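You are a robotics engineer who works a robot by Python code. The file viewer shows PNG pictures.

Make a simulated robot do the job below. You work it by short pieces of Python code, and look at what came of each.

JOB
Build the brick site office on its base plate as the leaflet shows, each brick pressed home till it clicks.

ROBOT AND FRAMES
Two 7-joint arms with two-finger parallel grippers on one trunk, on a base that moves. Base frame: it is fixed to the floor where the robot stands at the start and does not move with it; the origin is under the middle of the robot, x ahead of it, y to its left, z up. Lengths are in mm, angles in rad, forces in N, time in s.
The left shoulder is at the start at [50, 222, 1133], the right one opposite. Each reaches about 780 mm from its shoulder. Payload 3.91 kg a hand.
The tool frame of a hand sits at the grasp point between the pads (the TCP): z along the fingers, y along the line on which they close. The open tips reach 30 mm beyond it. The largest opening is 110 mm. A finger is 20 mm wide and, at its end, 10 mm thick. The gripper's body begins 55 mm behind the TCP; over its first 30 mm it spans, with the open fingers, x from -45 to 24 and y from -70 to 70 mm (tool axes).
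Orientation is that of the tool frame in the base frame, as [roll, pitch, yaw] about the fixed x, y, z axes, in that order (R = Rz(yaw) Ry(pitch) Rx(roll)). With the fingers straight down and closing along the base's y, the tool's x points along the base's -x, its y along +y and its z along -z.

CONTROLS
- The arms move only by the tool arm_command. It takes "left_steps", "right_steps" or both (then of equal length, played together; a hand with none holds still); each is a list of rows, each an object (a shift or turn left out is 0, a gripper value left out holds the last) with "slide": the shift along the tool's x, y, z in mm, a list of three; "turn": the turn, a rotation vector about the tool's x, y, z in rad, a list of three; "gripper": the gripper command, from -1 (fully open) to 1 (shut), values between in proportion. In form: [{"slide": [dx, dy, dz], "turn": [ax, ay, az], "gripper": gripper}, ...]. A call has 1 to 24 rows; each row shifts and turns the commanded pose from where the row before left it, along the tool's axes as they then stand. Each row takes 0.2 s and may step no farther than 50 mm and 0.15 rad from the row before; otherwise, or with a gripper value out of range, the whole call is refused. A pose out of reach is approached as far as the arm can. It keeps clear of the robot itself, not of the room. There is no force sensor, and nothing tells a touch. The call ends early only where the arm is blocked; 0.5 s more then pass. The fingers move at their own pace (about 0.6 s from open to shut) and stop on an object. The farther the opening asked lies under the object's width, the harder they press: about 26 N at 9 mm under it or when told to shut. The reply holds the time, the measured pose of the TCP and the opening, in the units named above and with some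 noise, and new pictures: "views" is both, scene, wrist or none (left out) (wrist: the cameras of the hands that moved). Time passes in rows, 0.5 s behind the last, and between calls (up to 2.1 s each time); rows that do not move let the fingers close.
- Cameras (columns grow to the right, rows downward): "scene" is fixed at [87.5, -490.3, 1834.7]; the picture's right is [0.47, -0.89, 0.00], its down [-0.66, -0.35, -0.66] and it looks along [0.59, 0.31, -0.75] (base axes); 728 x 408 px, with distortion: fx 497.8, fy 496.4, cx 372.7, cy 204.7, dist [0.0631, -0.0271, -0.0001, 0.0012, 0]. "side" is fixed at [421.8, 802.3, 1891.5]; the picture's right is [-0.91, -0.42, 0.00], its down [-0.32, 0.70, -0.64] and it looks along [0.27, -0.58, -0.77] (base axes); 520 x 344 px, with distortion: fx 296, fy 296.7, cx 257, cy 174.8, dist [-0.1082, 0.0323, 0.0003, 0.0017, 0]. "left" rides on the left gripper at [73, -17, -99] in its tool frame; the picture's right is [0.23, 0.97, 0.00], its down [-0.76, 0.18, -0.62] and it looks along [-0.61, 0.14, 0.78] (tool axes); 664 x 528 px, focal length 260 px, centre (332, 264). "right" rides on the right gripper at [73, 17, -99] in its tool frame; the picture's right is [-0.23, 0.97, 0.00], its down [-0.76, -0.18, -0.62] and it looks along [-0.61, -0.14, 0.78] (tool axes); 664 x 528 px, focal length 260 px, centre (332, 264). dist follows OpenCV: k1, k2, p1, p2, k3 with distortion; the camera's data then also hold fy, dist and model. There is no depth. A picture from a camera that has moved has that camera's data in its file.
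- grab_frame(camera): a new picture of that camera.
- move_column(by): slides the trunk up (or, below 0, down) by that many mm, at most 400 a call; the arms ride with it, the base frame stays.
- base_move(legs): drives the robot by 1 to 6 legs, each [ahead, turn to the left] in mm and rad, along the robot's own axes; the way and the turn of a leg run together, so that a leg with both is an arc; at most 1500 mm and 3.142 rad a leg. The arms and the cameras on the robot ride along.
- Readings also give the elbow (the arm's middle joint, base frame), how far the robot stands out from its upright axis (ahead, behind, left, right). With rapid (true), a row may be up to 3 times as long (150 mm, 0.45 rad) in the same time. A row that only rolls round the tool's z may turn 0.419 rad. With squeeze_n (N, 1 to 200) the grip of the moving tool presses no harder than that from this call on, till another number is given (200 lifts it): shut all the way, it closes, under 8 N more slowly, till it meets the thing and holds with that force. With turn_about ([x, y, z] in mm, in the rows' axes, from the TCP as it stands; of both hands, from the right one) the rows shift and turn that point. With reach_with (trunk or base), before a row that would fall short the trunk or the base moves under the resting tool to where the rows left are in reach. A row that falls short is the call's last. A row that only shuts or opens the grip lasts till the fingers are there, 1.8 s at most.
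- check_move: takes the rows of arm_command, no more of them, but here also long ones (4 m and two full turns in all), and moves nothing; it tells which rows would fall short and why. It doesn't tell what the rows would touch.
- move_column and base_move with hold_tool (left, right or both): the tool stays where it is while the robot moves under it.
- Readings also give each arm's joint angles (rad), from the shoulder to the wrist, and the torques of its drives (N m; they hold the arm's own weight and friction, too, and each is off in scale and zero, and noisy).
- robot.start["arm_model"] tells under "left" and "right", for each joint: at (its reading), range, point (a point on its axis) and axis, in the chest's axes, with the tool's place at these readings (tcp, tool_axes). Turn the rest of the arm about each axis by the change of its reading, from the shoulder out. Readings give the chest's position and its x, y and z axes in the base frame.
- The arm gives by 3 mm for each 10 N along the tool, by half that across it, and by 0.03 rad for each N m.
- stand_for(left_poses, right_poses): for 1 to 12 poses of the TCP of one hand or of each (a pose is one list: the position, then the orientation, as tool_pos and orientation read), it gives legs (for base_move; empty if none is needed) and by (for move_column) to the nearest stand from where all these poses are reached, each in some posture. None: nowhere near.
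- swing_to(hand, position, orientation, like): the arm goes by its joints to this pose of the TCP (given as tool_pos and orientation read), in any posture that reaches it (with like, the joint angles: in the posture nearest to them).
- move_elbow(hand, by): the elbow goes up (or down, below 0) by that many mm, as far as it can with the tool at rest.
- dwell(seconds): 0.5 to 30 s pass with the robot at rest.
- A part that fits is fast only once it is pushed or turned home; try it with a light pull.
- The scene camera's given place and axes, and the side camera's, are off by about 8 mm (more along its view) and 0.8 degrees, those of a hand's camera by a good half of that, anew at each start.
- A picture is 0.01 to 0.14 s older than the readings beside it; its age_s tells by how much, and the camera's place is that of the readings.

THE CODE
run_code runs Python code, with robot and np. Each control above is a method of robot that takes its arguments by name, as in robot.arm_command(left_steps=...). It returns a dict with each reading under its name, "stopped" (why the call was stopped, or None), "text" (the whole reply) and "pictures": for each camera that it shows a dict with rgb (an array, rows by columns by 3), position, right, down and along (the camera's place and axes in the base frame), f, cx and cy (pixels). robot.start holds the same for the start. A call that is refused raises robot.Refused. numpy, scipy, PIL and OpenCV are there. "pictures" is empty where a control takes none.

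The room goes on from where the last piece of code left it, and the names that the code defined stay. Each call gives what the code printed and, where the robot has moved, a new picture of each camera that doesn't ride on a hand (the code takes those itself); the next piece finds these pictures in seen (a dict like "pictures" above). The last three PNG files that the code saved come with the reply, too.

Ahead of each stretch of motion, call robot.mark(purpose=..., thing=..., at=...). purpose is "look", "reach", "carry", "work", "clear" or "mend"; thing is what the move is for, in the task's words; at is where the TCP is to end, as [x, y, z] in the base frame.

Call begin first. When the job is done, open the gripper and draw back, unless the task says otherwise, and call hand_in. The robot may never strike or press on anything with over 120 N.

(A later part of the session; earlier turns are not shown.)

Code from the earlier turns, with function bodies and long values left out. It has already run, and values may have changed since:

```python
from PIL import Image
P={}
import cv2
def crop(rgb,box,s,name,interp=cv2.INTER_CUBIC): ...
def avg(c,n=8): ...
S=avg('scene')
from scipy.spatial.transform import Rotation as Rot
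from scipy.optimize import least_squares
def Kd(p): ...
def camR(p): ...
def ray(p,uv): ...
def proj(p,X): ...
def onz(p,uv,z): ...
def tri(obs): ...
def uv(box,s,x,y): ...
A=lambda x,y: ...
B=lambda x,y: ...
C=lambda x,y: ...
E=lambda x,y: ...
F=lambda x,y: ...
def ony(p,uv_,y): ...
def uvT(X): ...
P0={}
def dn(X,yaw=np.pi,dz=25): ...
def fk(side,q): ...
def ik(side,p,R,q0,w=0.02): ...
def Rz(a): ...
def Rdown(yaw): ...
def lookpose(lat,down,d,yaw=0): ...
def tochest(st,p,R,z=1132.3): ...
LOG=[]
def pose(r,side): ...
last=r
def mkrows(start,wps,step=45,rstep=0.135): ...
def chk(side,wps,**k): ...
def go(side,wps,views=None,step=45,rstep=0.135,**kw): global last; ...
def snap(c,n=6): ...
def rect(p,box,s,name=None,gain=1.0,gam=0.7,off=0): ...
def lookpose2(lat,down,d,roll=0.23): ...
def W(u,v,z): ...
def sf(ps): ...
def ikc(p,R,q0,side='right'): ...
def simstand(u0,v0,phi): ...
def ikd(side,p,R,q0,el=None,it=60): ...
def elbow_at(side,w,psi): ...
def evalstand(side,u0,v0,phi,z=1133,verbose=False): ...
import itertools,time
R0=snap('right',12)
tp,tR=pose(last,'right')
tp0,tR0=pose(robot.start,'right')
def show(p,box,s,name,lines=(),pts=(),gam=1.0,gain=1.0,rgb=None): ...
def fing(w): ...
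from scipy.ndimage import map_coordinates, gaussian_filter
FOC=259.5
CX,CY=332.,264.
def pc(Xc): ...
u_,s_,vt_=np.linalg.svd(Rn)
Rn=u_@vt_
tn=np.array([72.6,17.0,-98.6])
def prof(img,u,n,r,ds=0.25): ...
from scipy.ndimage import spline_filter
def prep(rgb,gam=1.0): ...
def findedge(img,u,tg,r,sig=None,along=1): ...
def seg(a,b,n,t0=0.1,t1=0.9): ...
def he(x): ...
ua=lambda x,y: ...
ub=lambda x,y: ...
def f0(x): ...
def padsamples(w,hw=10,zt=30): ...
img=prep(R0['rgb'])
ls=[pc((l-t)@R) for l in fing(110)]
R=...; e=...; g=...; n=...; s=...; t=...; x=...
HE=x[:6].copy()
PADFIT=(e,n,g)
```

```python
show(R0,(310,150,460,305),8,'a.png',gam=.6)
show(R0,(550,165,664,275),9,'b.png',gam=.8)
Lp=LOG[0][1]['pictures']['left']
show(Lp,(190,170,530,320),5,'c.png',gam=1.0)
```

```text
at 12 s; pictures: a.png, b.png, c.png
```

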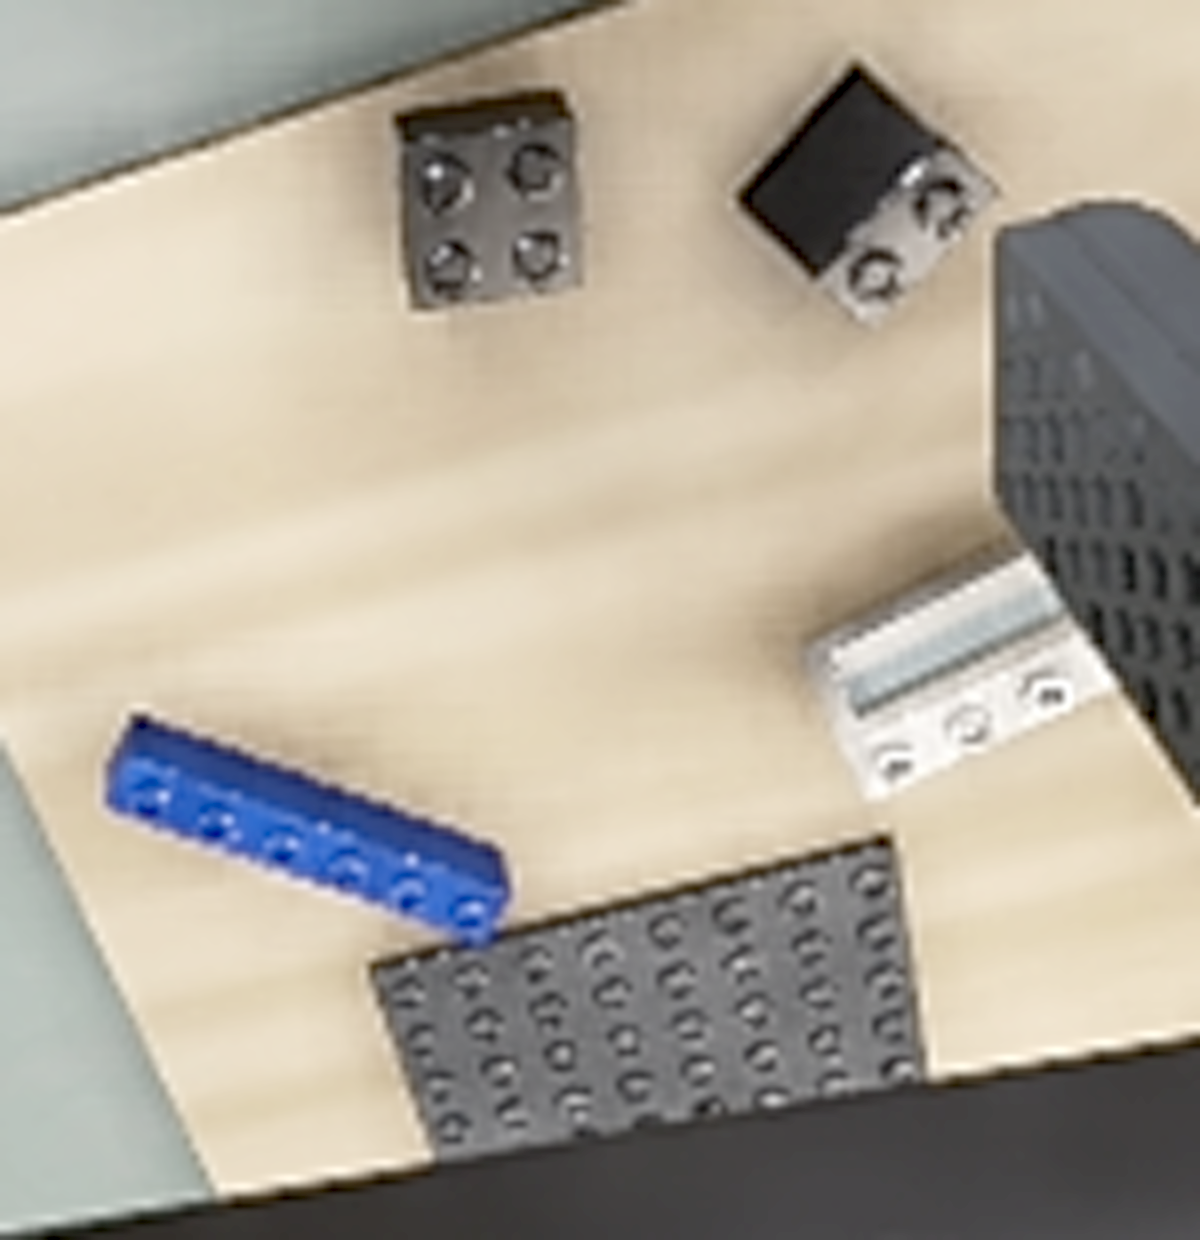

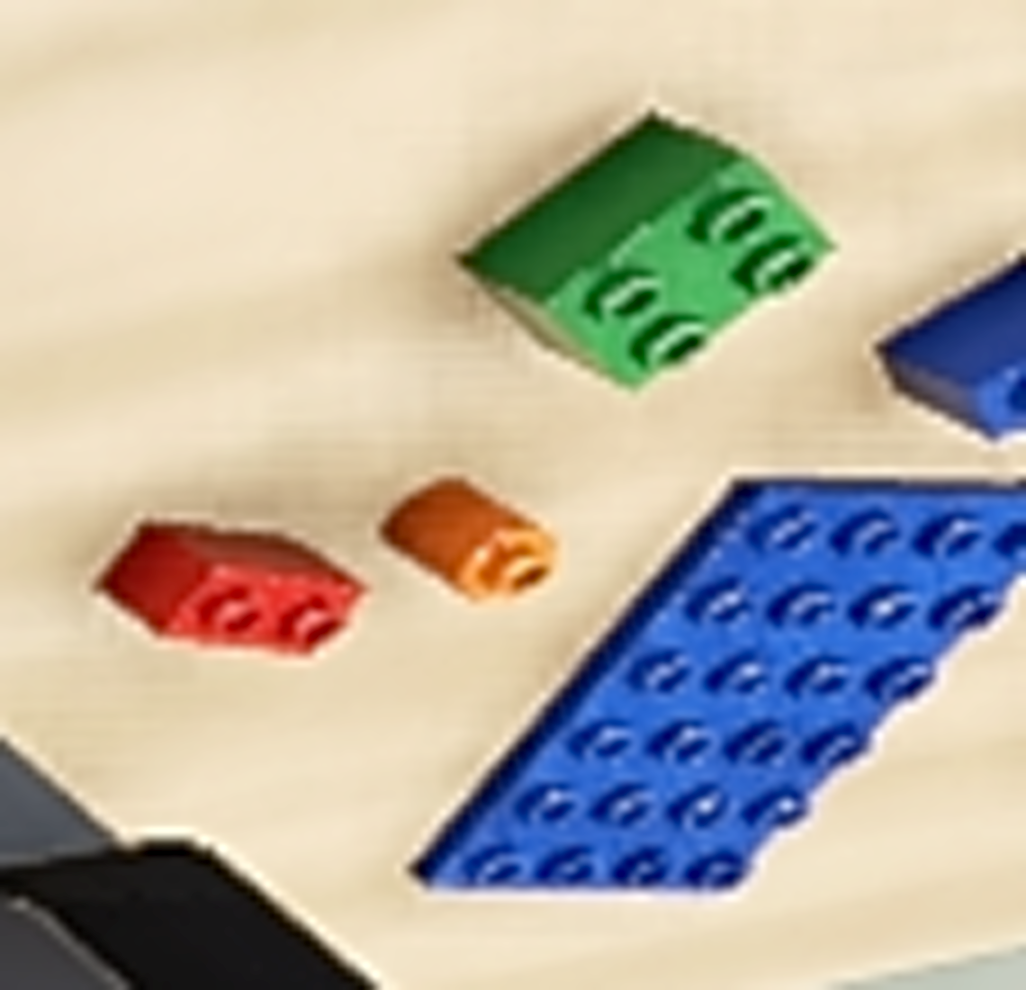

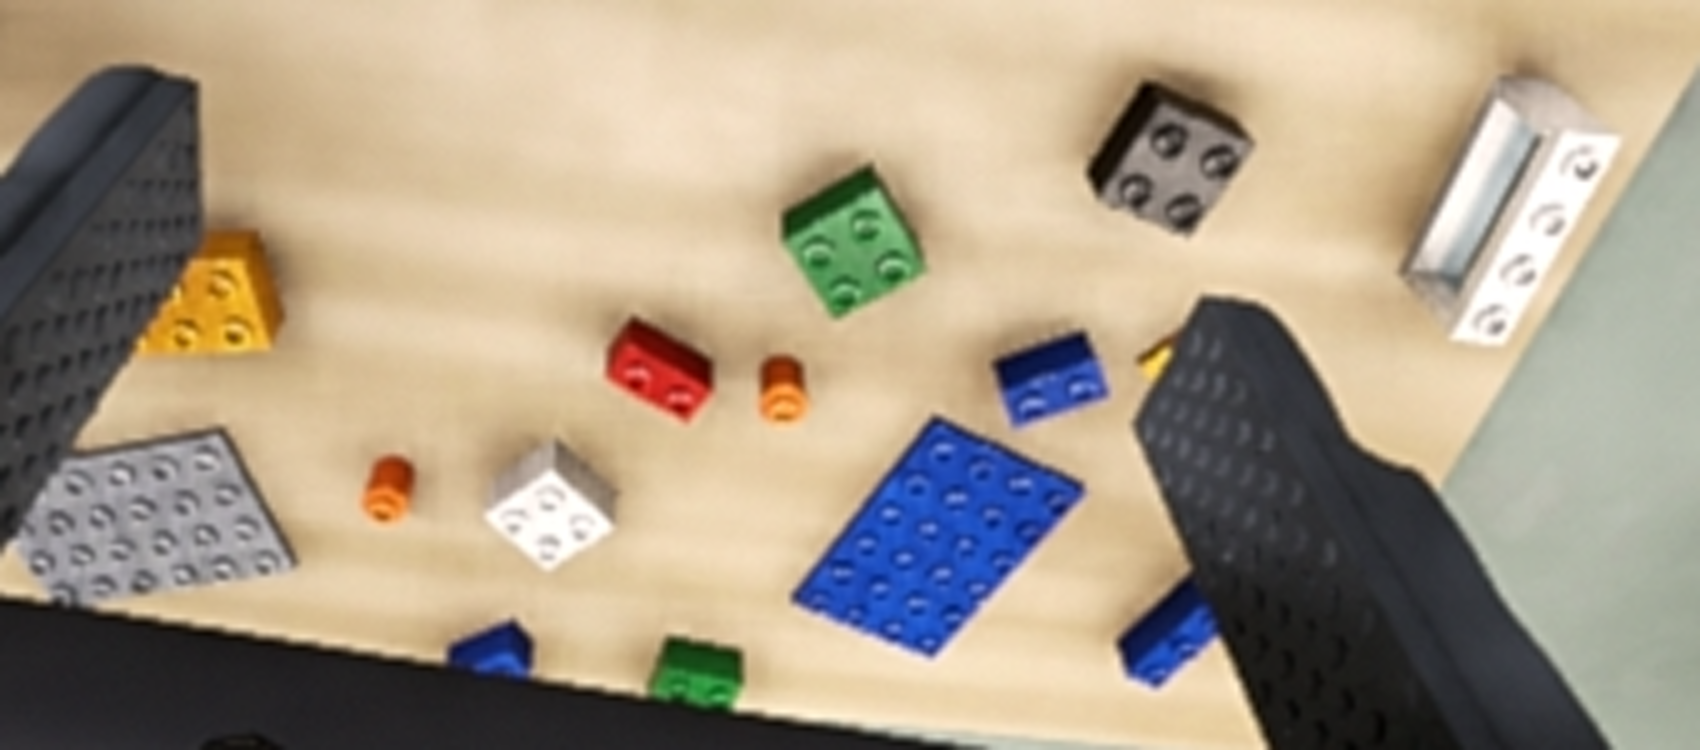

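```python
lib=r'''
from scipy.spatial import ConvexHull
PI=16.0; GAP=0.15
DIM=dict(PI=16.0,H=19.2,PL=6.4,SH=3.4,SR=4.8,LIP=3.4,GAP=0.15,BASE=6.4)
KIND={'base':('box',10,8,'BASE'),'blackA':('box',2,2,'H'),'blackB':('box',2,2,'H'),'yellow':('box',3,2,'H'),'yplate':('box',2,2,'PL'),'grey':('box',6,4,'PL'),
 'blue6a':('box',6,1,'H'),'blue6b':('box',6,1,'H'),'blue2a':('box',2,1,'H'),'blue2b':('box',2,1,'H'),'blue2c':('box',2,1,'H'),'winA':('box',4,1,'W'),'winB':('box',4,1,'W'),
 'redA':('box',2,1,'H'),'redB':('box',2,1,'H'),'blueplate':('box',6,4,'PL'),'white':('box',2,2,'H'),'kslope':('slope',2,2,'H'),'gslope':('slope',2,2,'H'),'green':('box',2,2,'H'),'orA':('round',1,1,'H'),'orB':('round',1,1,'H')}
def dims(k,D=None):
    D=D or DIM; t,nx,ny,h=KIND[k]; h=2*D['H'] if h=='W' else D[h]
    return t,nx*D['PI']/2-D['GAP'],ny*D['PI']/2-D['GAP'],h
def poly(k,D=None):
    D=D or DIM; t,a,b,h=dims(k,D)
    if t=='slope':
        pr=[(-a,0),(a,0),(a,D['LIP']),(0,h),(-a,h)]
    else: pr=[(-a,0),(a,0),(a,h),(-a,h)]
    n=len(pr); Vx=np.array([[x,s*b,z] for s in(-1,1) for x,z in pr])
    Ed=[(i,(i+1)%n) for i in range(n)]+[(n+i,n+(i+1)%n) for i in range(n)]+[(i,n+i) for i in range(n)]
    return Vx,Ed
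def studs(k,D=None):
    D=D or DIM; t,nx,ny,_=KIND[k]; h=dims(k,D)[3]
    return np.array([[(i-(nx-1)/2)*D['PI'],(j-(ny-1)/2)*D['PI'],h] for i in range(1 if t=='slope' else nx) for j in range(ny)])
def hull(Vx):
    e=ConvexHull(Vx).equations; e=np.unique(e.round(6),axis=0); return e
_pc={}
def prims(k):
    key=(k,tuple(DIM.values()))
    if key not in _pc:
        t,a,b,h=dims(k); an=np.arange(12)*np.pi/6; c=np.c_[np.cos(an),np.sin(an),0*an]
        out=[hull(np.vstack([c*a,c*a+[0,0,h]]) if t=='round' else poly(k)[0])]
        for s in studs(k): out.append(hull(np.vstack([c*(DIM['SR']+.6)+s-[0,0,1],c*(DIM['SR']+.6)+s+[0,0,DIM['SH']+.3]])))
        _pc[key]=out
    return _pc[key]
def blocked(C,X,prs,eps=0.6):
    d=C-X; L=np.linalg.norm(d,axis=1); d=d/L[:,None]; out=np.zeros(len(X),bool)
    for e in prs:
        den=d@e[:,:3].T; num=-(X@e[:,:3].T+e[:,3]+0.05)
        with np.errstate(divide='ignore',invalid='ignore'): t=num/den
        te=np.where(den<0,t,-1e9).max(1); tx=np.where(den>=0,np.nan_to_num(t,nan=1e9),1e9).min(1)
        out|=(np.maximum(te,eps)<np.minimum(tx,L))
    return out
def boxv(x0,x1,y0,y1,z0,z1): return np.array([[x,y,z] for x in(x0,x1) for y in(y0,y1) for z in(z0,z1)],float)
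def gprims(w):
    out=[]
    for s in(-1,1):
        y=w/2
        out.append(hull(boxv(-11,11,s*(y-.8),s*(y+11),5,31)))
        out.append(hull(np.vstack([boxv(-11,11,s*(y-.8),s*(y+16),-20,8),boxv(-12,12,s*(y-.8),s*(y+22),-56,-40)])))
    return out
BODY=np.zeros((528,664),np.uint8); cv2.fillPoly(BODY,[np.array([[0,528],[0,495],[64,405],[118,322],[160,322],[556,259],[575,254],[608,280],[604,296],[633,342],[664,355],[664,528]])],1)
def Tm(R,t): T=np.eye(4); T[:3,:3]=R; T[:3,3]=t; return T
def ap(T,X): return np.asarray(X,float)@T[:3,:3].T+T[:3,3]
inv=np.linalg.inv
def T4(x): return Tm(Rz(x[3]),x[:3])
def dT(x): return Tm(Rot.from_rotvec(np.array(x[3:6])/100).as_matrix(),x[:3])
def THE(x=None): t,R=he(HE if x is None else x); return Tm(R,t)
def yawof(T): return float(np.arctan2(T[1,0],T[0,0]))
def samp_spec(k,Cl,sp):
    t,a,b,h=dims(k); spec=[]
    if t=='round':
        az=np.arctan2(Cl[1],Cl[0]); da=np.arccos(min(1,a/np.hypot(Cl[0],Cl[1])))
        for an in np.arange(0,2*np.pi,sp/a): spec+= [(1,an,1.0),(1,an,0.0)]
        for s in(-1,1):
            for tt in np.linspace(.15,.85,int(h/sp)): spec.append((2,az+s*da,tt))
    else:
        Vx,Ed=poly(k)
        for ei,(i,j) in enumerate(Ed):
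            L=np.linalg.norm(Vx[i]-Vx[j]); m=min(1.6,L*.4)
            for tt in np.linspace(m/L,1-m/L,max(1,int((L-2*m)/sp)+1)): spec.append((0,ei,tt))
    return np.array(spec,float)
def samp(k,spec,D=None):
    t,a,b,h=dims(k,D)
    if t=='round':
        an=spec[:,1]; X=np.c_[a*np.cos(an),a*np.sin(an),spec[:,2]*h]
        Dd=np.where(spec[:,:1]==1,np.c_[-np.sin(an),np.cos(an),0*an],[0,0,1.]); return X,Dd
    Vx,Ed=poly(k,D); Ed=np.array(Ed)[spec[:,1].astype(int)]; d=Vx[Ed[:,1]]-Vx[Ed[:,0]]
    return Vx[Ed[:,0]]+d*spec[:,2:3],d/np.linalg.norm(d,axis=1)[:,None]
def pj(v,Xc):
    if 'dist' in v: return proj(dict(v,position=np.zeros(3),right=[1,0,0],down=[0,1,0],along=[0,0,1]),Xc)
    return pc(Xc)
def visible(v,k,Tck,others,sp=1.2):
    """Tck: part pose in camera frame; others: {name:T in camera frame}"""
    Cl=inv(Tck)[:3,3]; spec=samp_spec(k,Cl,sp); X,Dd=samp(k,spec); Xc=ap(Tck,X)
    ok=~blocked(Cl,X,prims(k),eps=1.5 if KIND[k][0]=='round' else .6)&(Xc[:,2]>10)
    u=pj(v,Xc); Hh,Ww=v['rgb'].shape[:2]; ok&=(u[:,0]>4)&(u[:,0]<Ww-5)&(u[:,1]>4)&(u[:,1]<Hh-5)
    if 'w' in v:
        ok&=BODY[np.clip(u[:,1].astype(int)+3,0,527),np.clip(u[:,0].astype(int),0,663)]==0
        Th=THE(); ok[ok]&=~blocked(Th[:3,3],ap(Th,Xc[ok]),gprims(v['w']),eps=0)
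    for n,T in others.items():
        if n==k or not ok.any(): continue
        Ti=inv(T); _,a,b,h=dims(n); Xo=ap(Ti,Xc[ok])
        if not blocked(Ti[:3,3],Xo,[hull(boxv(-a,a,-b,b,0,h+4))]).any(): continue
        ok[ok]&=~blocked(Ti[:3,3],Xo,prims(n))
    return spec[ok]
def measure(v,k,Tck,others,r,sp=1.2,gmin=10,sel=None):
    spec=visible(v,k,Tck,others,sp)
    if sel is not None and len(spec): spec=spec[sel(*samp(k,spec))]
    if not len(spec): return None
    if 'img' not in v: v['img']=prep(v['rgb'])
    X,Dd=samp(k,spec); u=pj(v,ap(Tck,X)); tg=pj(v,ap(Tck,X+.3*Dd))-u; tg/=np.linalg.norm(tg,axis=1)[:,None]+1e-9
    e,n,g,d=findedge(v['img'],u,tg,r); ok=g>gmin
    if not ok.any(): return None
    return dict(k=k,spec=spec[ok],e=e[ok],n=n[ok],g=g[ok],X=X[ok],w=np.clip(g[ok]/40,0.3,1))
def resid(v,m,Tck,D=None):
    X=m['X'] if D is None else samp(m['k'],m['spec'],D)[0]
    return ((pj(v,ap(Tck,X))-m['e'])*m['n']).sum(1)
def rob(r,c=0.35): return np.sign(r)*c*np.sqrt(np.log1p((r/c)**2))
def wire(v,k,Tck,st=True,col=(0,255,0),others={}):
    spec=visible(v,k,Tck,others,0.8); out=[]
    if len(spec): out.append(pj(v,ap(Tck,samp(k,spec)[0])))
    if st:
        an=np.arange(16)*np.pi/8; c=np.c_[np.cos(an),np.sin(an),0*an]*DIM['SR']+[0,0,DIM['SH']]
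        X=np.vstack([s+c for s in studs(k)]); Xc=ap(Tck,X); ok=Xc[:,2]>10
        for n,T in others.items():
            if n!=k: Ti=inv(T); ok&=~blocked(Ti[:3,3],ap(Ti,Xc),prims(n)[:1])
        out.append(pj(v,Xc[ok]))
    return (np.vstack(out) if out else np.zeros((0,2)),col)
def show(p,box,s,name,lines=(),pts=(),gam=1.0,gain=1.0,rad=16):
    x0,y0,x1,y1=[int(v) for v in box]; im=p['rgb']; x0=max(x0,0);y0=max(y0,0)
    im=cv2.resize(im[y0:y1,x0:x1],None,fx=s,fy=s,interpolation=cv2.INTER_CUBIC)
    im=np.ascontiguousarray((np.clip(im/255.*gain,0,1)**gam*255).astype(np.uint8))
    T=lambda u:np.round(np.clip((np.array(u)-[x0,y0]+.5)*s-.5,-1e5,1e5)*16).astype(np.int32)
    for L in lines:
        col=(0,255,0)
        if isinstance(L,tuple): L,col=L
        cv2.polylines(im,[T(L).reshape(-1,1,2)],False,col,1,cv2.LINE_AA,4)
    for q in pts:
        col=(255,0,255)
        if isinstance(q,tuple): q,col=q
        for u in np.array(q).reshape(-1,2): cv2.circle(im,tuple(int(a) for a in T(u)),rad,col,-1,cv2.LINE_AA,4)
    if name: Image.fromarray(im).save(name)
    return im
def Tcam(v):
    if 'Tt' in v: return v['Tt']@THE()
    return Tm(camR(v),v['position'])
def fitpart(vs,k,x0,rs=(4,3,2,1.5),zsig=0.3,others=None,sp=1.2,psig=5,ysig=.3):
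    x=np.array(x0,float); xp=x.copy(); Ci=[inv(Tcam(v)) for v in vs]; others=others or {}
    for r in rs:
        ms=[measure(v,k,c@T4(x),{n:c@T for n,T in others.items()},r,sp) for v,c in zip(vs,Ci)]
        def f(x): return np.concatenate([rob(resid(v,m,c@T4(x)),r/4)*m['w']/.4 for v,m,c in zip(vs,ms,Ci) if m]+[(x-xp)/[psig,psig,zsig,ysig]])
        s=least_squares(f,x,x_scale=[1,1,1,.05]); x=s.x
    rr=np.concatenate([resid(v,m,c@T4(x)) for v,m,c in zip(vs,ms,Ci) if m] or [np.zeros(1)])
    return x,dict(n=len(rr),med=round(float(np.median(np.abs(rr))),2),inl=round(float(np.mean(np.abs(rr)<.5)),2),sd=np.sqrt(np.diag(inv(s.jac.T@s.jac))))
'''
open('lib1.py','w').write(lib); exec(lib)
# rough poses from the scene picture: (point a, point b) along the local +x
ax={'blue6a':((365,172),(485,125)),'blueplate':((467,228),(584,171)),'gslope':((700,195),(725,180)),'blue2a':((790,245),(838,245)),'yplate':((357,247),(402,238)),'blue2b':((430,272),(478,274)),
'winA':((210,277),(277,226)),'blackA':((328,338),(370,313)),'green':((478,343),(528,342)),'orA':((0,0),(9,9)),'redA':((610,332),(633,360)),'white':((688,292),(738,287)),'orB':((0,0),(9,9)),'grey':((884,344),(1033,376)),
'yellow':((790,437),(866,462)),'redB':((106,398),(162,402)),'winB':((833,597),(946,630)),'kslope':((797,750),(797,772)),'blackB':((845,878),(889,840)),'blue6b':((1100,697),(1168,843)),'blue2c':((1305,578),(1353,553)),'base':((1095,418),(963,595))}
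ZB=877.; PP={}
for k,(a,b) in ax.items():
    z=P0[k][2]; d=np.diff(onz(S,[B(*a),B(*b)],z),axis=0)[0]; PP[k]=np.r_[P0[k][:2],ZB,np.arctan2(d[1],d[0])]
PP['kslope'][:2]=onz(S,B(798,772),896)[0][:2]
ci=inv(Tcam(S)); show(S,(230,130,600,408),4.3,'a.png',pts=[wire(S,k,ci@T4(x),st=KIND[k][0]=='slope') for k,x in PP.items()],rad=10)
```

```text
at 12 s; pictures: a.png
```

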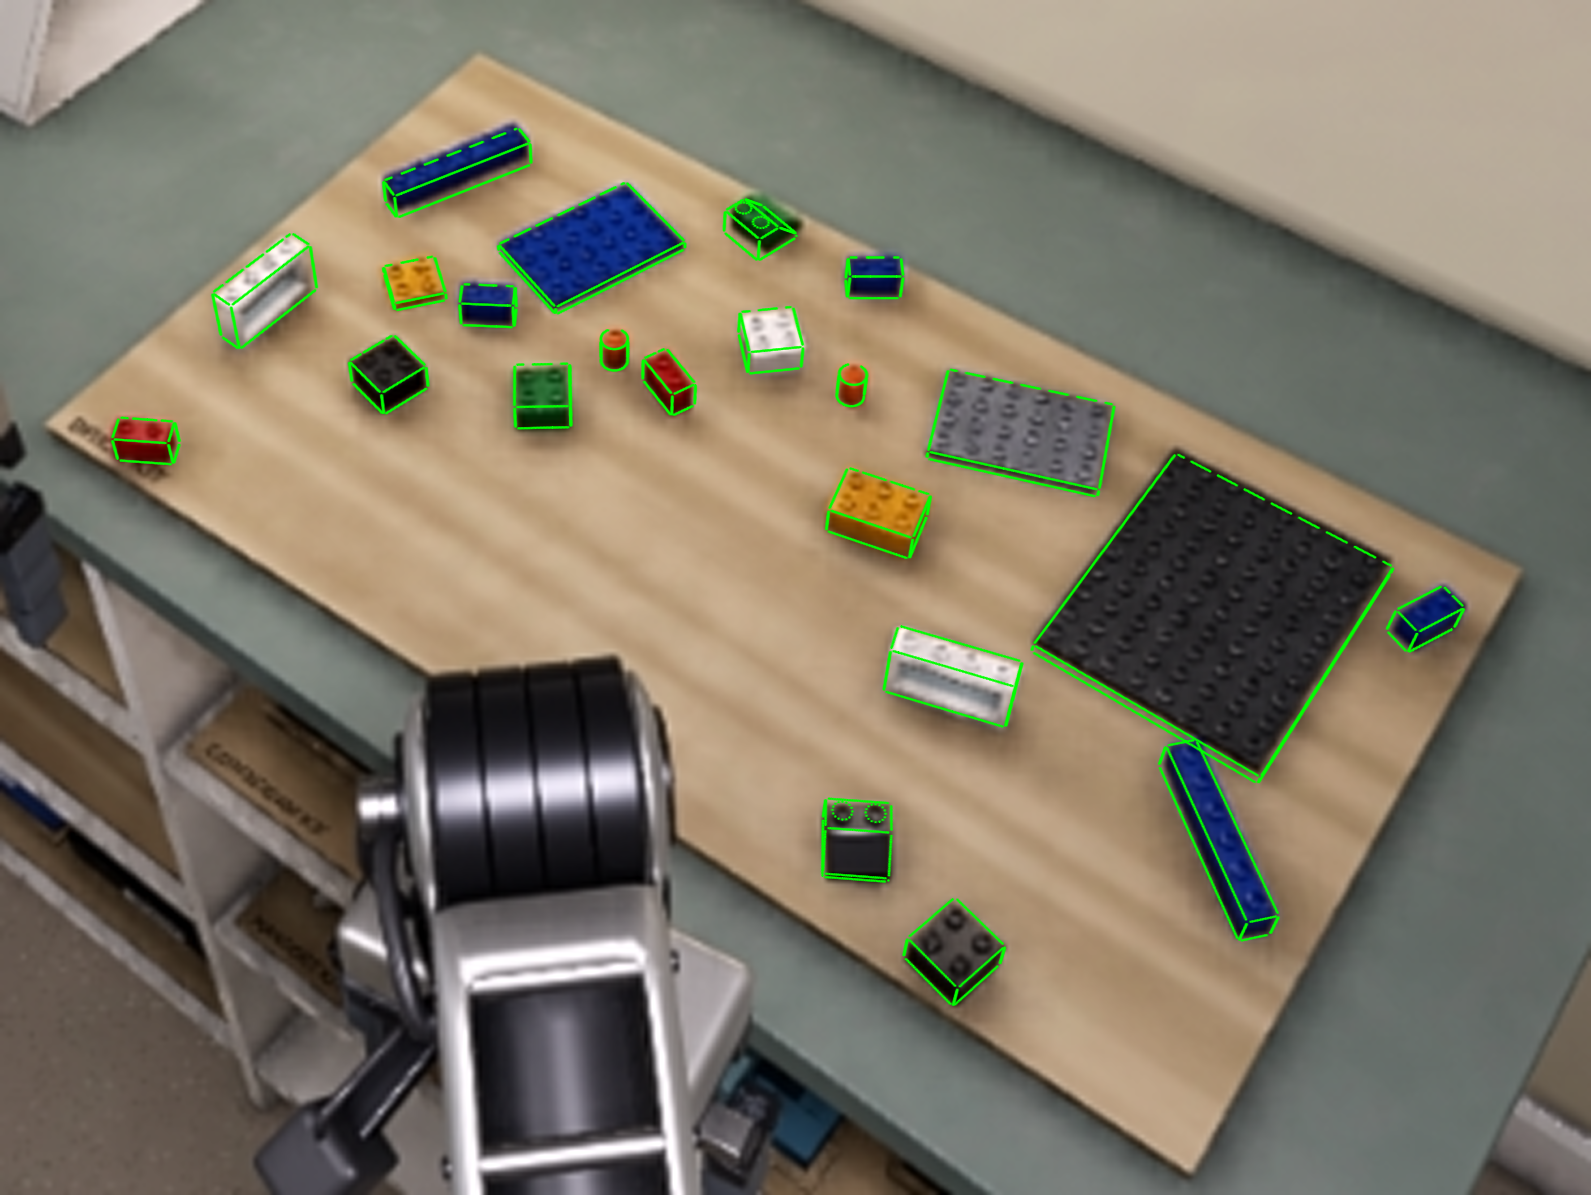

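```python
DIM['BASE']=3.2
PP['gslope'][:2]=onz(S,B(715,192),896)[0][:2]
for k in PP:
    x,info=fitpart([S],k,PP[k],rs=(2,1.5,1),zsig=.01,sp=2); PP[k]=x; print(k,x,info['med'],info['inl'])
R0['Tt']=Tm(tR,tp); R0['w']=110.
ci=inv(Tcam(R0)); show(R0,(290,140,664,310),4.3,'b.png',pts=[wire(R0,k,ci@T4(x),st=False) for k,x in PP.items()],rad=10)
ci=inv(Tcam(S)); show(S,(230,130,600,408),4.3,'a.png',pts=[wire(S,k,ci@T4(x),st=KIND[k][0]=='slope') for k,x in PP.items()],rad=10)
```

```text
blue6a [904.27  53.27 877.    -0.52] 0.24 0.92
blueplate [888.37 -50.83 877.    -0.51] 0.19 0.78
gslope [ 955.93 -139.67  877.     -0.22] 0.18 0.83
blue2a [ 939.88 -217.7   877.     -1.13] 0.21 0.95
yplate [810.12  30.12 877.    -0.73] 0.17 0.86
blue2b [812.14 -22.66 877.    -1.16] 0.14 0.95
winA [750.21  92.74 877.    -0.04] 0.35 0.61
blackA [737.4    0.5  877.    -0.47] 0.21 0.92
green [762.15 -87.39 877.    -1.02] 0.22 0.91
orA [ 815.13 -107.09  877.     -1.61] 0.1 0.98
redA [ 806.29 -146.55  877.     -2.25] 0.15 0.88
white [ 862.57 -185.98  877.     -0.91] 0.12 0.9
orB [ 854.28 -241.61  877.     -2.36] 0.12 0.96
grey [ 873.97 -336.4   877.     -1.38] 0.09 0.97
yellow [ 776.36 -289.96  877.     -1.53] 0.16 0.93
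redB [631.02  96.63 877.    -1.22] 0.22 0.81
winB [ 690.54 -365.95  877.     -1.46] 0.12 0.88
kslope [ 588.41 -359.21  877.     -2.66] 0.16 0.81
blackB [ 558.34 -421.24  877.     -0.32] 0.15 0.89
blue6b [ 674.04 -511.05  877.     -2.47] 0.23 0.94
blue2c [ 848.07 -570.49  877.     -0.48] 0.19 0.91
base [ 812.49 -468.39  877.      2.98] 0.1 0.8
at 12 s; pictures: b.png, a.png
```

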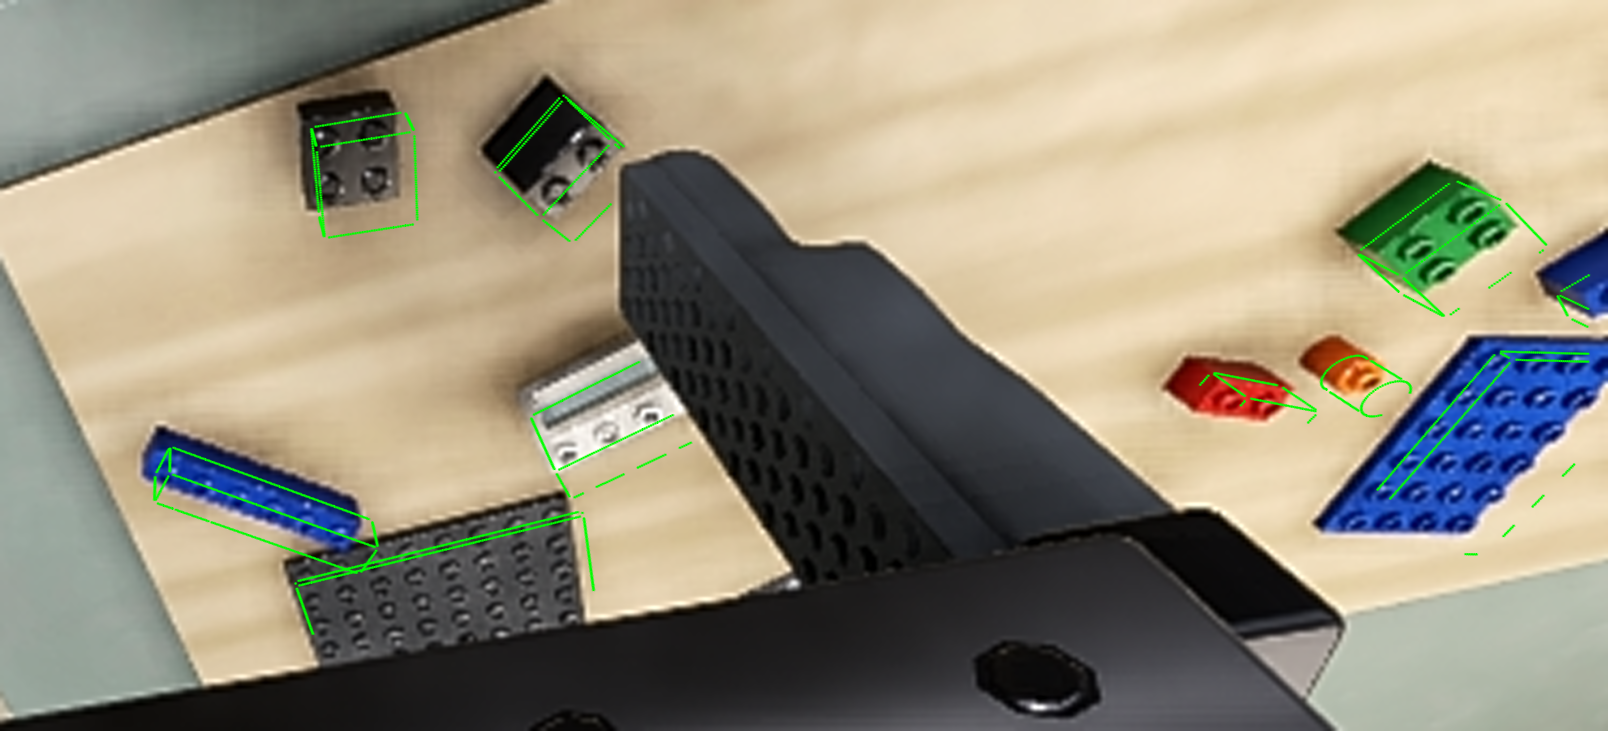

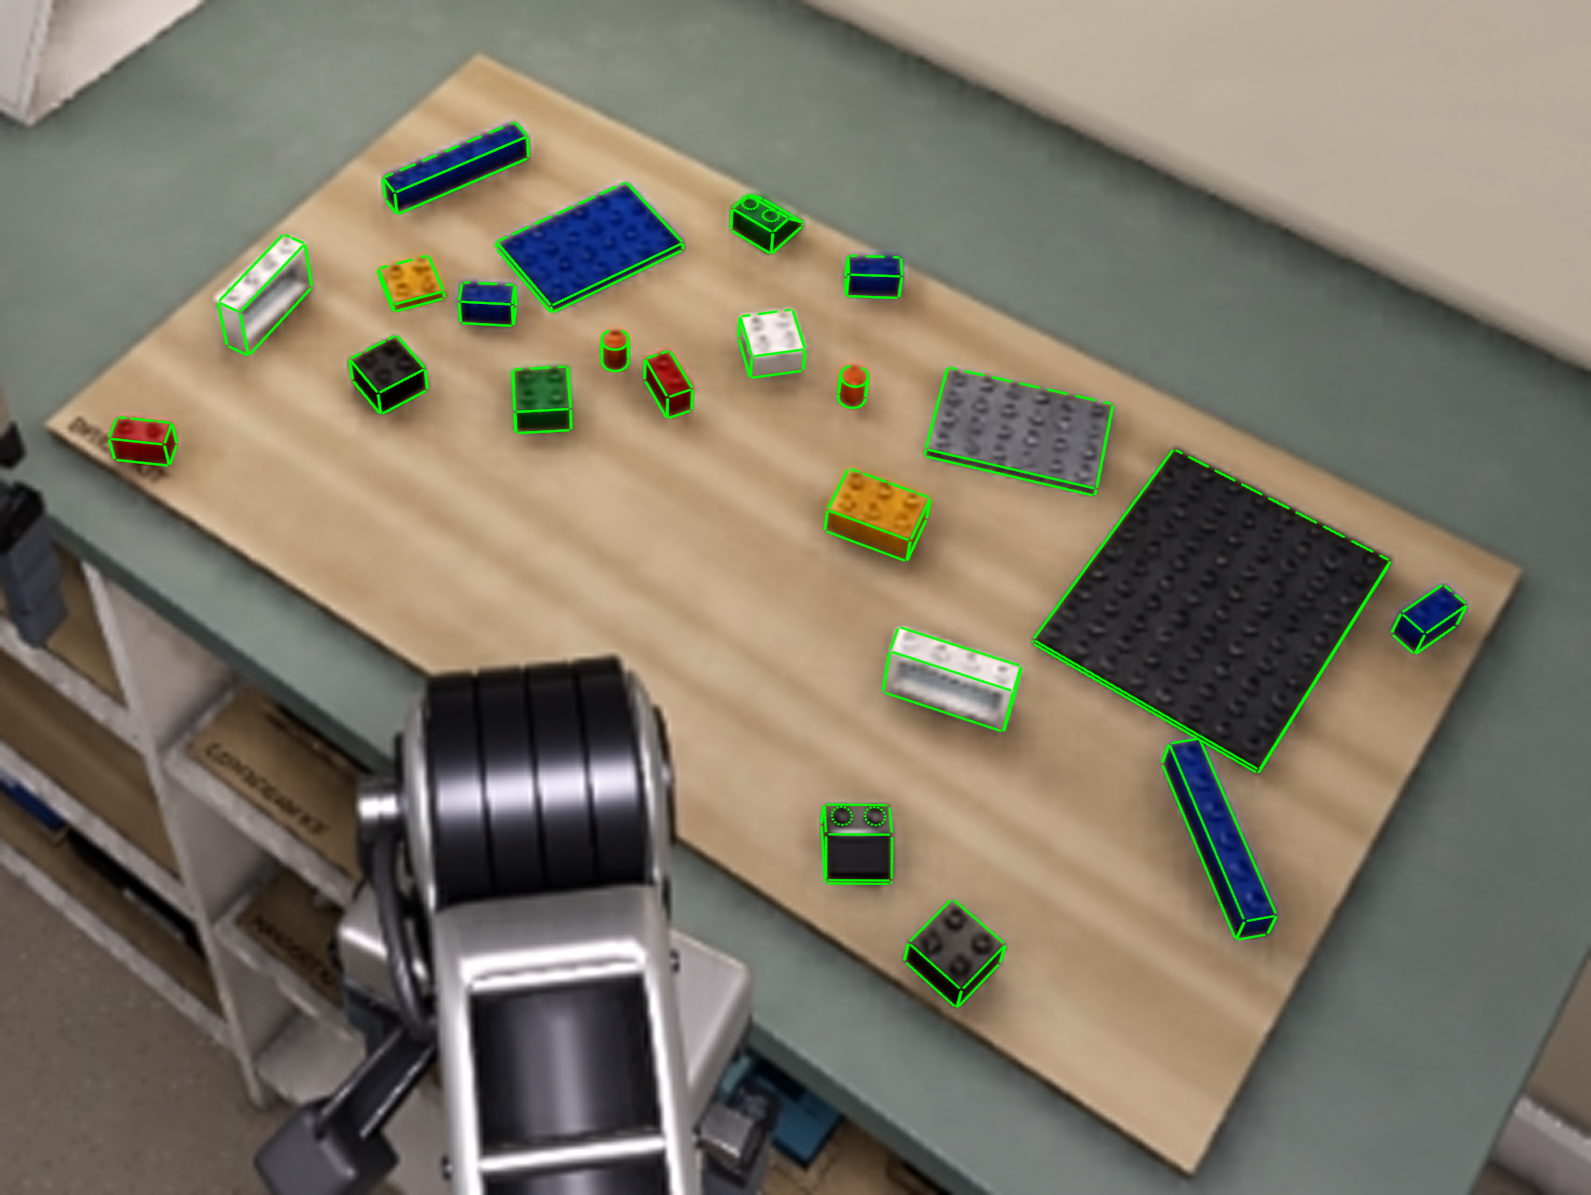

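```python
pk=np.array([640,230,1130.]); Rk=Rdown(2.9+0.3)
chk('left',[(pk,Rk,None)])
robot.mark(purpose='clear',thing='leaflet',at=[float(a) for a in pk])
r=go('left',[(pk,Rk,None)],step=40); print(r['left_joint angles'],r['left_elbow'],r['right_tool_pos'])
lib2=r'''
def polarity(v,m):
    L=lambda u:map_coordinates(v['img'].mean(2),[u[:,1],u[:,0]],order=1)
    a,b=L(m['e']+1.5*m['n']),L(m['e']-1.5*m['n']); return (a-b)/(np.abs(a)+np.abs(b)+10)
def gn(params,priors,blocks,it=4,c=0.35,sig=0.4,cov=False):
    """params: dict name->array; priors: name->(mean,sd or sqrt-information matrix); blocks: (names,fn,weights)"""
    idx={};n=0
    for k in priors: idx[k]=slice(n,n+len(params[k])); n+=len(params[k])
    for _ in range(it):
        A=np.zeros((n,n)); b=np.zeros(n)
        for k,(mu,sd) in priors.items():
            sd=np.array(sd,float); I=np.diag(1/(sd*np.ones(len(mu)))**2) if sd.ndim<2 else sd
            A[idx[k],idx[k]]+=I; b[idx[k]]-=I@(params[k]-mu)
        for names,fn,w in blocks:
            r0=fn(params); cols=[];ii=[]
            for k in names:
                if k not in idx: continue
                for j in range(len(params[k])):
                    params[k][j]+=1e-4; cols.append((fn(params)-r0)/1e-4); params[k][j]-=1e-4; ii.append(idx[k].start+j)
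            if not ii: continue
            J=np.array(cols).T; ww=(w/sig)**2/(1+(r0/c)**2)
            A[np.ix_(ii,ii)]+=J.T@(J*ww[:,None]); b[ii]-=J.T@(ww*r0)
        d=np.linalg.solve(A,b)
        for k in priors: params[k]+=d[idx[k]]
    Cv=np.linalg.inv(A)
    return {k:(Cv[idx[k],idx[k]] if cov else np.sqrt(np.diag(Cv)[idx[k]])) for k in priors}
DK=['PI','H','PL','BASE','GAP','LIP']
def Dof(pr): return dict(DIM,**dict(zip(DK,pr['dim'])))
def free(pr,k): x=pr[k]; return Tm(Rz(x[2]/100),[x[0],x[1],pr['zb'][0]])
def vcam(pr,v):
    d=pr['v'+v['id']]
    if 'Tt' in v: return v['Tt']@dT(d)@THE(pr['he'])
    return Tm(camR(v),v['position'])@dT(d)
def ppose(pr,v,k):
    s=v['state'][k]
    if s=='free': return free(pr,v.get('alias',{}).get(k,k))
    i,j,nb,npl,yaw=s; D=Dof(pr)
    return free(pr,v.get('alias',{}).get('base','base'))@Tm(Rz(yaw),[(i-5)*D['PI'],(j-4)*D['PI'],D['BASE']+nb*D['H']+npl*D['PL']])
def vblocks(pr,v,r,only=None,sp=1.5,fixdim=False):
    ci=inv(vcam(pr,v)); Ts={k:ci@ppose(pr,v,k) for k in v['state']}; oth=dict(Ts); out=[]
    if 'held' in v: oth[v['held'][0]]=inv(THE(pr['he']))@v['held'][1]
    for k in Ts:
        if only and k not in only: continue
        if k in v.get('skip',()): continue
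        m=measure(v,k,Ts[k],oth,r,sp if 'Tt' in v else 2.5)
        if not m or len(m['e'])<6: continue
        m['pol']=polarity(v,m); bk='bias' if 'Tt' in v else 'sbias'
        def fn(pr,v=v,k=k,m=m,bk=bk): return resid(v,m,inv(vcam(pr,v))@ppose(pr,v,k),None if fixdim else Dof(pr))-pr[bk][0]*m['pol']
        own=k if v['state'][k]=='free' else 'base'; own=v.get('alias',{}).get(own,own)
        fn.m=m; fn.v=v
        out.append((['he','v'+v['id'],own,'zb','dim',bk],fn,m['w']*(0.6 if 'Tt' in v else .4)*(.5 if k[:3] in('win','whi') else 1)))
    return out
def padblock():
    e,n,g=PADFIT; pol=polarity(R0,dict(e=e,n=n))
    def fn(pr):
        t,R=he(pr['he']); Pp,_=padsamples(110,pr['hw'][0]); return ((pc((Pp-t)@R)-e)*n).sum(1)-pr['bias'][0]*pol
    return (['he','hw','bias'],fn,(g>5)*.5)
def addview(v,state=None):
    v['id']=str(len(VIEWS)); v['state']=dict(state or STATE); VIEWS.append(v); PR['v'+v['id']]=np.zeros(6); return v
def vprior(v): return (np.zeros(6),[.7,.7,.7,.12,.12,.12]) if 'Tt' in v else (np.zeros(6),[8,8,12,1.4,1.4,1.4])
def ba(views,rs=(1.5,1.2),dimsd=(.3,.3,.5,1.5,.15,1.)):
    global HE
    pri={'he':(np.zeros(6),[4,4,4,.6,.6,.6]),'hw':(np.array([9.6]),.5),'zb':(np.array([877.]),10),'bias':(np.zeros(1),.4),'sbias':(np.zeros(1),.4),'dim':(DIM0.copy(),np.array(dimsd))}
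    for k in PR:
        if k.rstrip('0123456789_') in KIND or k in KIND: pri[k]=(PR[k].copy(),[20,20,30])
    for v in views: pri['v'+v['id']]=vprior(v)
    for r in rs:
        bl=[padblock()]
        for v in views: bl+=vblocks(PR,v,r)
        sd=gn(PR,pri,bl,it=3,c=r/4)
        HE=PR['he'].copy(); DIM.update({k:round(float(a),2) for k,a in zip(DK,PR['dim'])})
    for k in ('he','hw','zb','bias','sbias','dim'): print(k,PR[k],'+-',sd[k])
    for v in views:
        rr=[b[1](PR) for b in bl[1:] if b[1].v is v]
        if rr: rr=np.concatenate(rr); print('view',v['id'],PR['v'+v['id']],len(rr),np.median(np.abs(rr)).round(2))
    return bl
def overlay(v,box,s,name,st=False,gam=.8,rad=10,pr=None,extra=()):
    pr=pr or PR; ci=inv(vcam(pr,v)); Ts={k:ci@ppose(pr,v,k) for k in v['state']}
    if 'held' in v: Ts[v['held'][0]]=inv(THE(pr['he']))@v['held'][1]
    pts=[wire(v,k,T,st=st,others=Ts,col=(255,0,255) if 'held' in v and k==v['held'][0] else (0,255,0)) for k,T in Ts.items()]
    return show(v,box,s,name,pts=pts+list(extra),gam=gam,rad=rad)
'''
open('lib2.py','w').write(lib2); exec(lib2)
DIM0=np.array([16,19.2,6.4,3.2,.15,3.4])
PR={k:np.array([x[0],x[1],x[3]*100]) for k,x in PP.items()}
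PR.update(he=HE.copy(),hw=np.array([9.6]),zb=np.array([877.]),bias=np.zeros(1),sbias=np.zeros(1),dim=DIM0.copy())
STATE={k:'free' for k in PP}; VIEWS=[]
addview(S); addview(R0)
# coarse shift from hand-picked corners
ub2=lambda x,y:uv((290,140),4.3,x,y)
pairs=[((568,493),(583,514),877),((285,563),(297,583),877),((299,103),(311,128),877),((1429,162),(1455,181),877),((1468,338),(1498,353),877),((1315,524),(1345,540),877)]
for a,b,z in pairs:
    v=dict(R0); T=Tcam(R0); v.update(position=T[:3,3],right=T[:3,0],down=T[:3,1],along=T[:3,2])
    print(onz(v,ub2(*a),z)[0]-onz(v,ub2(*b),z)[0])
```

```text
9 every row is in reach
t 14.7 pos [ 639.1  230.5 1128. ] err [-0.9  0.5 -2. ] rot err [ 5.76 -2.66  2.19] w 109.8 stopped None
[0.065, 2.093, 0.304, 2.007, 2.194, -1.653, 0.829] [420.8, 420.2, 1284.9] [465.2, -443.6, 1161.6]
[-14.19  -2.74   0.  ]
[-13.41   0.02   0.  ]
[-9.52 -0.28  0.  ]
[-12.4   -9.22   0.  ]
[-13.44 -11.61   0.  ]
[-16.79 -12.76   0.  ]
at 15 s; pictures: scene, side
```

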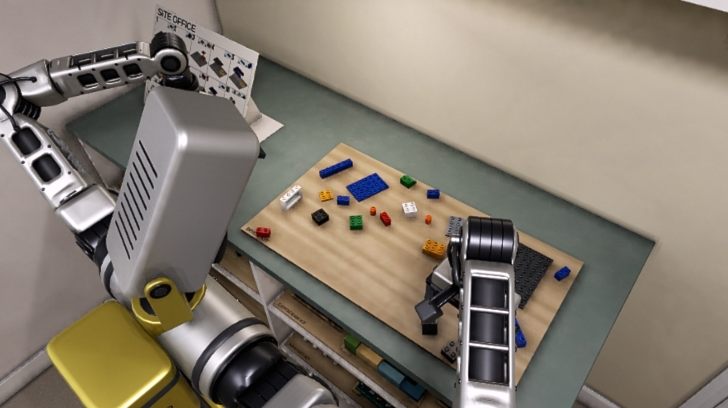

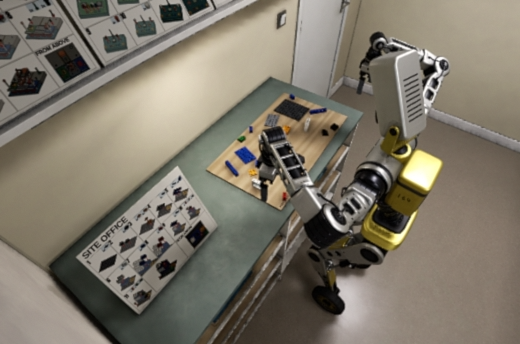

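```python
def wv(v,T): return dict(v,position=T[:3,3],right=T[:3,0],down=T[:3,1],along=T[:3,2])
vh=wv(R0,Tcam(R0)); spx=[proj(S,onz(vh,ub2(*b),877))[0] for a,b,z in pairs]
def f(x):
    vs=wv(S,Tcam(S)@dT(x[:6]))
    return np.r_[np.concatenate([(onz(vh,ub2(*a),x[6])[0]-onz(vs,q,x[6])[0])[:2] for (a,b,z),q in zip(pairs,spx)])/1.0,x[:6]/[8,8,12,1.4,1.4,1.4]]
s=least_squares(f,np.r_[np.zeros(6),872]); print(s.x,s.fun)
PR['v0'][:]=s.x[:6]; PR['zb'][0]=s.x[6]; vs=wv(S,Tcam(S)@dT(s.x[:6]))
for k,x in PP.items():
    X=onz(vs,proj(S,x[:3]+[0,0,10]),s.x[6]+10)[0]; PR[k][:2]=X[:2]
t0=time.time(); bl=ba([S,R0],rs=(2.5,2,1.5,1.2),dimsd=(.02,.02,.02,.5,.05,.1)); print(time.time()-t0)
overlay(R0,(290,140,664,310),4.3,'b.png'); print(PR['blackB'],PR['base'])
```

```text
[ -5.44  -0.15   2.56  -0.81   0.51   0.73 867.86] [-0.28  0.28  0.83  0.2  -0.46  0.02 -0.73  0.72  0.63  0.04 -0.01 -1.17 -0.68 -0.02  0.21 -0.58  0.36  0.52]
Traceback (most recent call last):
  File "code25", line 11, in <module>
    t0=time.time(); bl=ba([S,R0],rs=(2.5,2,1.5,1.2),dimsd=(.02,.02,.02,.5,.05,.1)); print(time.time()-t0)
                       ~~^^^^^^^^^^^^^^^^^^^^^^^^^^^^^^^^^^^^^^^^^^^^^^^^^^^^^^^^^
KeyError: 'img'
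at 15 s; pictures: none, as the robot has not moved
```

```python
R0['img']=prep(R0['rgb'])
t0=time.time(); bl=ba([S,R0],rs=(2.5,2,1.5,1.2),dimsd=(.02,.02,.02,.5,.05,.1)); print(time.time()-t0)
overlay(R0,(290,140,664,310),4.3,'b.png'); print(PR['blackB'],PR['base'])
```

```text
he [-4.97 -1.38 -0.06 -0.11  0.28  0.52] +- [0.26 0.37 0.28 0.24 0.24 0.17]
hw [9.75] +- [0.06]
zb [869.89] +- [1.42]
bias [0.42] +- [0.06]
sbias [0.27] +- [0.06]
dim [16.01 19.2   6.4   1.65  0.2   3.39] +- [0.02 0.02 0.02 0.3  0.04 0.1 ]
view 0 [ 7.76  8.99  1.65 -0.08 -0.75  0.75] 2286 0.14
view 1 [-0.07  0.05 -0.08 -0.05  0.    0.02] 1369 0.15
6.481220960617065
[ 550.46 -422.72  -32.61] [ 802.85 -469.61  298.13]
at 15 s; pictures: b.png
```

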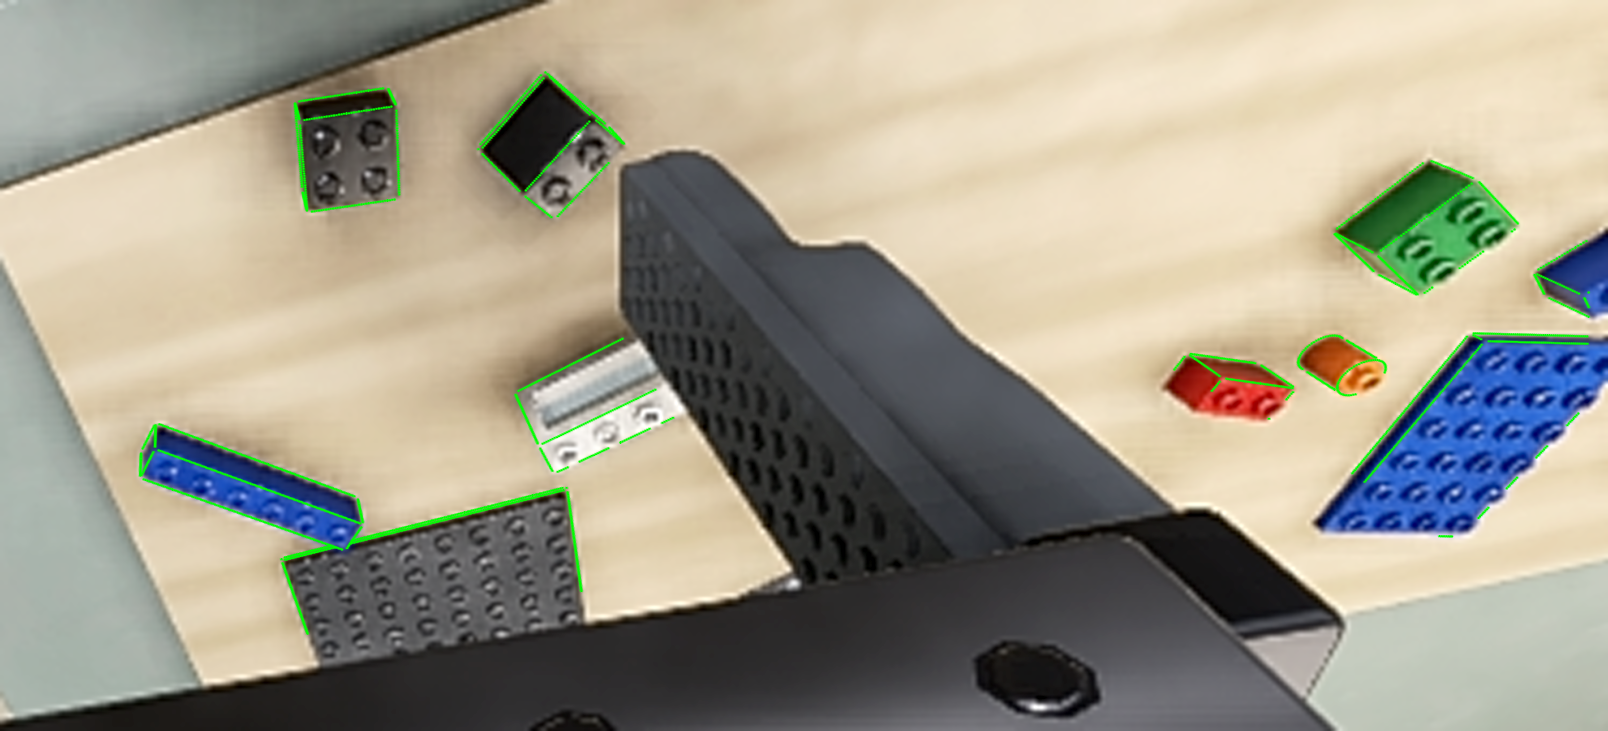

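```python
lib3=r'''
def gw(w): return float(np.clip(1-w/55.,-1,1))
def Tread(r): p,R=pose(r,'right'); return Tm(R,p)
def Ttool(p,yaw,tilt=0.):
    return Tm(Rdown(yaw)@Rot.from_rotvec([0,tilt,0]).as_matrix(),p)
def lg(T): return np.r_[T[:3,3],Rot.from_matrix(T[:3,:3]).as_rotvec()*1000]
def dW(Ta,Tb): return np.r_[Ta[:3,3]-Tb[:3,3],Rot.from_matrix(Ta[:3,:3]@Tb[:3,:3].T).as_rotvec()*1000]
RLOG=[]
def rows_for(wps,start=None,step=42,rstep=0.135):
    T=EST if start is None else start
    return mkrows((T[:3,3],T[:3,:3]),[(w[0][:3,3],w[0][:3,:3])+tuple(w[1:]) for w in wps],step,rstep)
def check(wps,**k):
    rows=rows_for(wps,**k); r=robot.check_move(right_steps=rows[:24]); print(len(rows),r['text']); return r
def send(rows,Tend,quiet=False,**kw):
    global last,EST
    assert len(rows)<=24,len(rows)
    r=robot.arm_command(right_steps=rows,**kw); last=r; EST=Tend.copy(); Tr=Tread(r)
    RLOG.append((Tend.copy(),r))
    if not quiet: print('t',r['clock'],'pos',Tr[:3,3],'read-aim',dW(Tr,EST),'w',r['right_width'],'q',np.array(r['right_joint angles']),'tau',np.array(r['right_joint torques']),'el',r['right_elbow'])
    if r['stopped']: print('STOPPED',r['text']); EST=Tr
    return r
def mv(wps,step=42,rstep=.135,**kw): return send(rows_for(wps,step=step,rstep=rstep),wps[-1][0],**kw)
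def mark(purpose,thing,T): robot.mark(purpose=purpose,thing=thing,at=[round(float(a),1) for a in (T[:3,3] if np.ndim(T)==2 else T)])
def look(n=6,held=None):
    v=snap('right',n); v['Tt']=Tread(last); v['w']=last['right_width']; v['est']=EST.copy(); v['r']=last
    v['mount']=inv(v['Tt'])@Tm(camR(v),v['position']); v['img']=prep(v['rgb'])
    if held: v['held']=held
    return addview(v)
'''
open('lib3.py','w').write(lib3); exec(lib3)
EST=Tread(last)
x=PR['blackB']; yaw=x[2]/100+np.pi
Th=Ttool([x[0],x[1],870+30+62],yaw)
check([(Th,gw(48)),(Ttool([x[0],x[1],905],yaw),None)])
mark('reach','black 2x2 brick',Ttool([x[0],x[1],906],yaw))
r=mv([(Th,gw(48))],step=36)
v=look(); print(lg(inv(Tm(Rn,tn))@v['mount']))
overlay(v,(0,0,664,400),2.4,'a.png')
```

```text
8 every row is in reach
t 16.5 pos [ 548.7 -420.9  960.6] read-aim [-1.76  1.82 -1.4   4.68  2.65  3.5 ] w 47.6 q [-0.64  2.16  0.49  2.02 -1.23  1.17 -2.37] tau [10.25  4.36  4.86 -1.55  0.04 -0.02  0.03] el [300.6, -523.6, 1256.6]
[-0.24  0.89  0.64 -0.69  0.89  0.43]
at 16 s; pictures: scene, side, a.png
```

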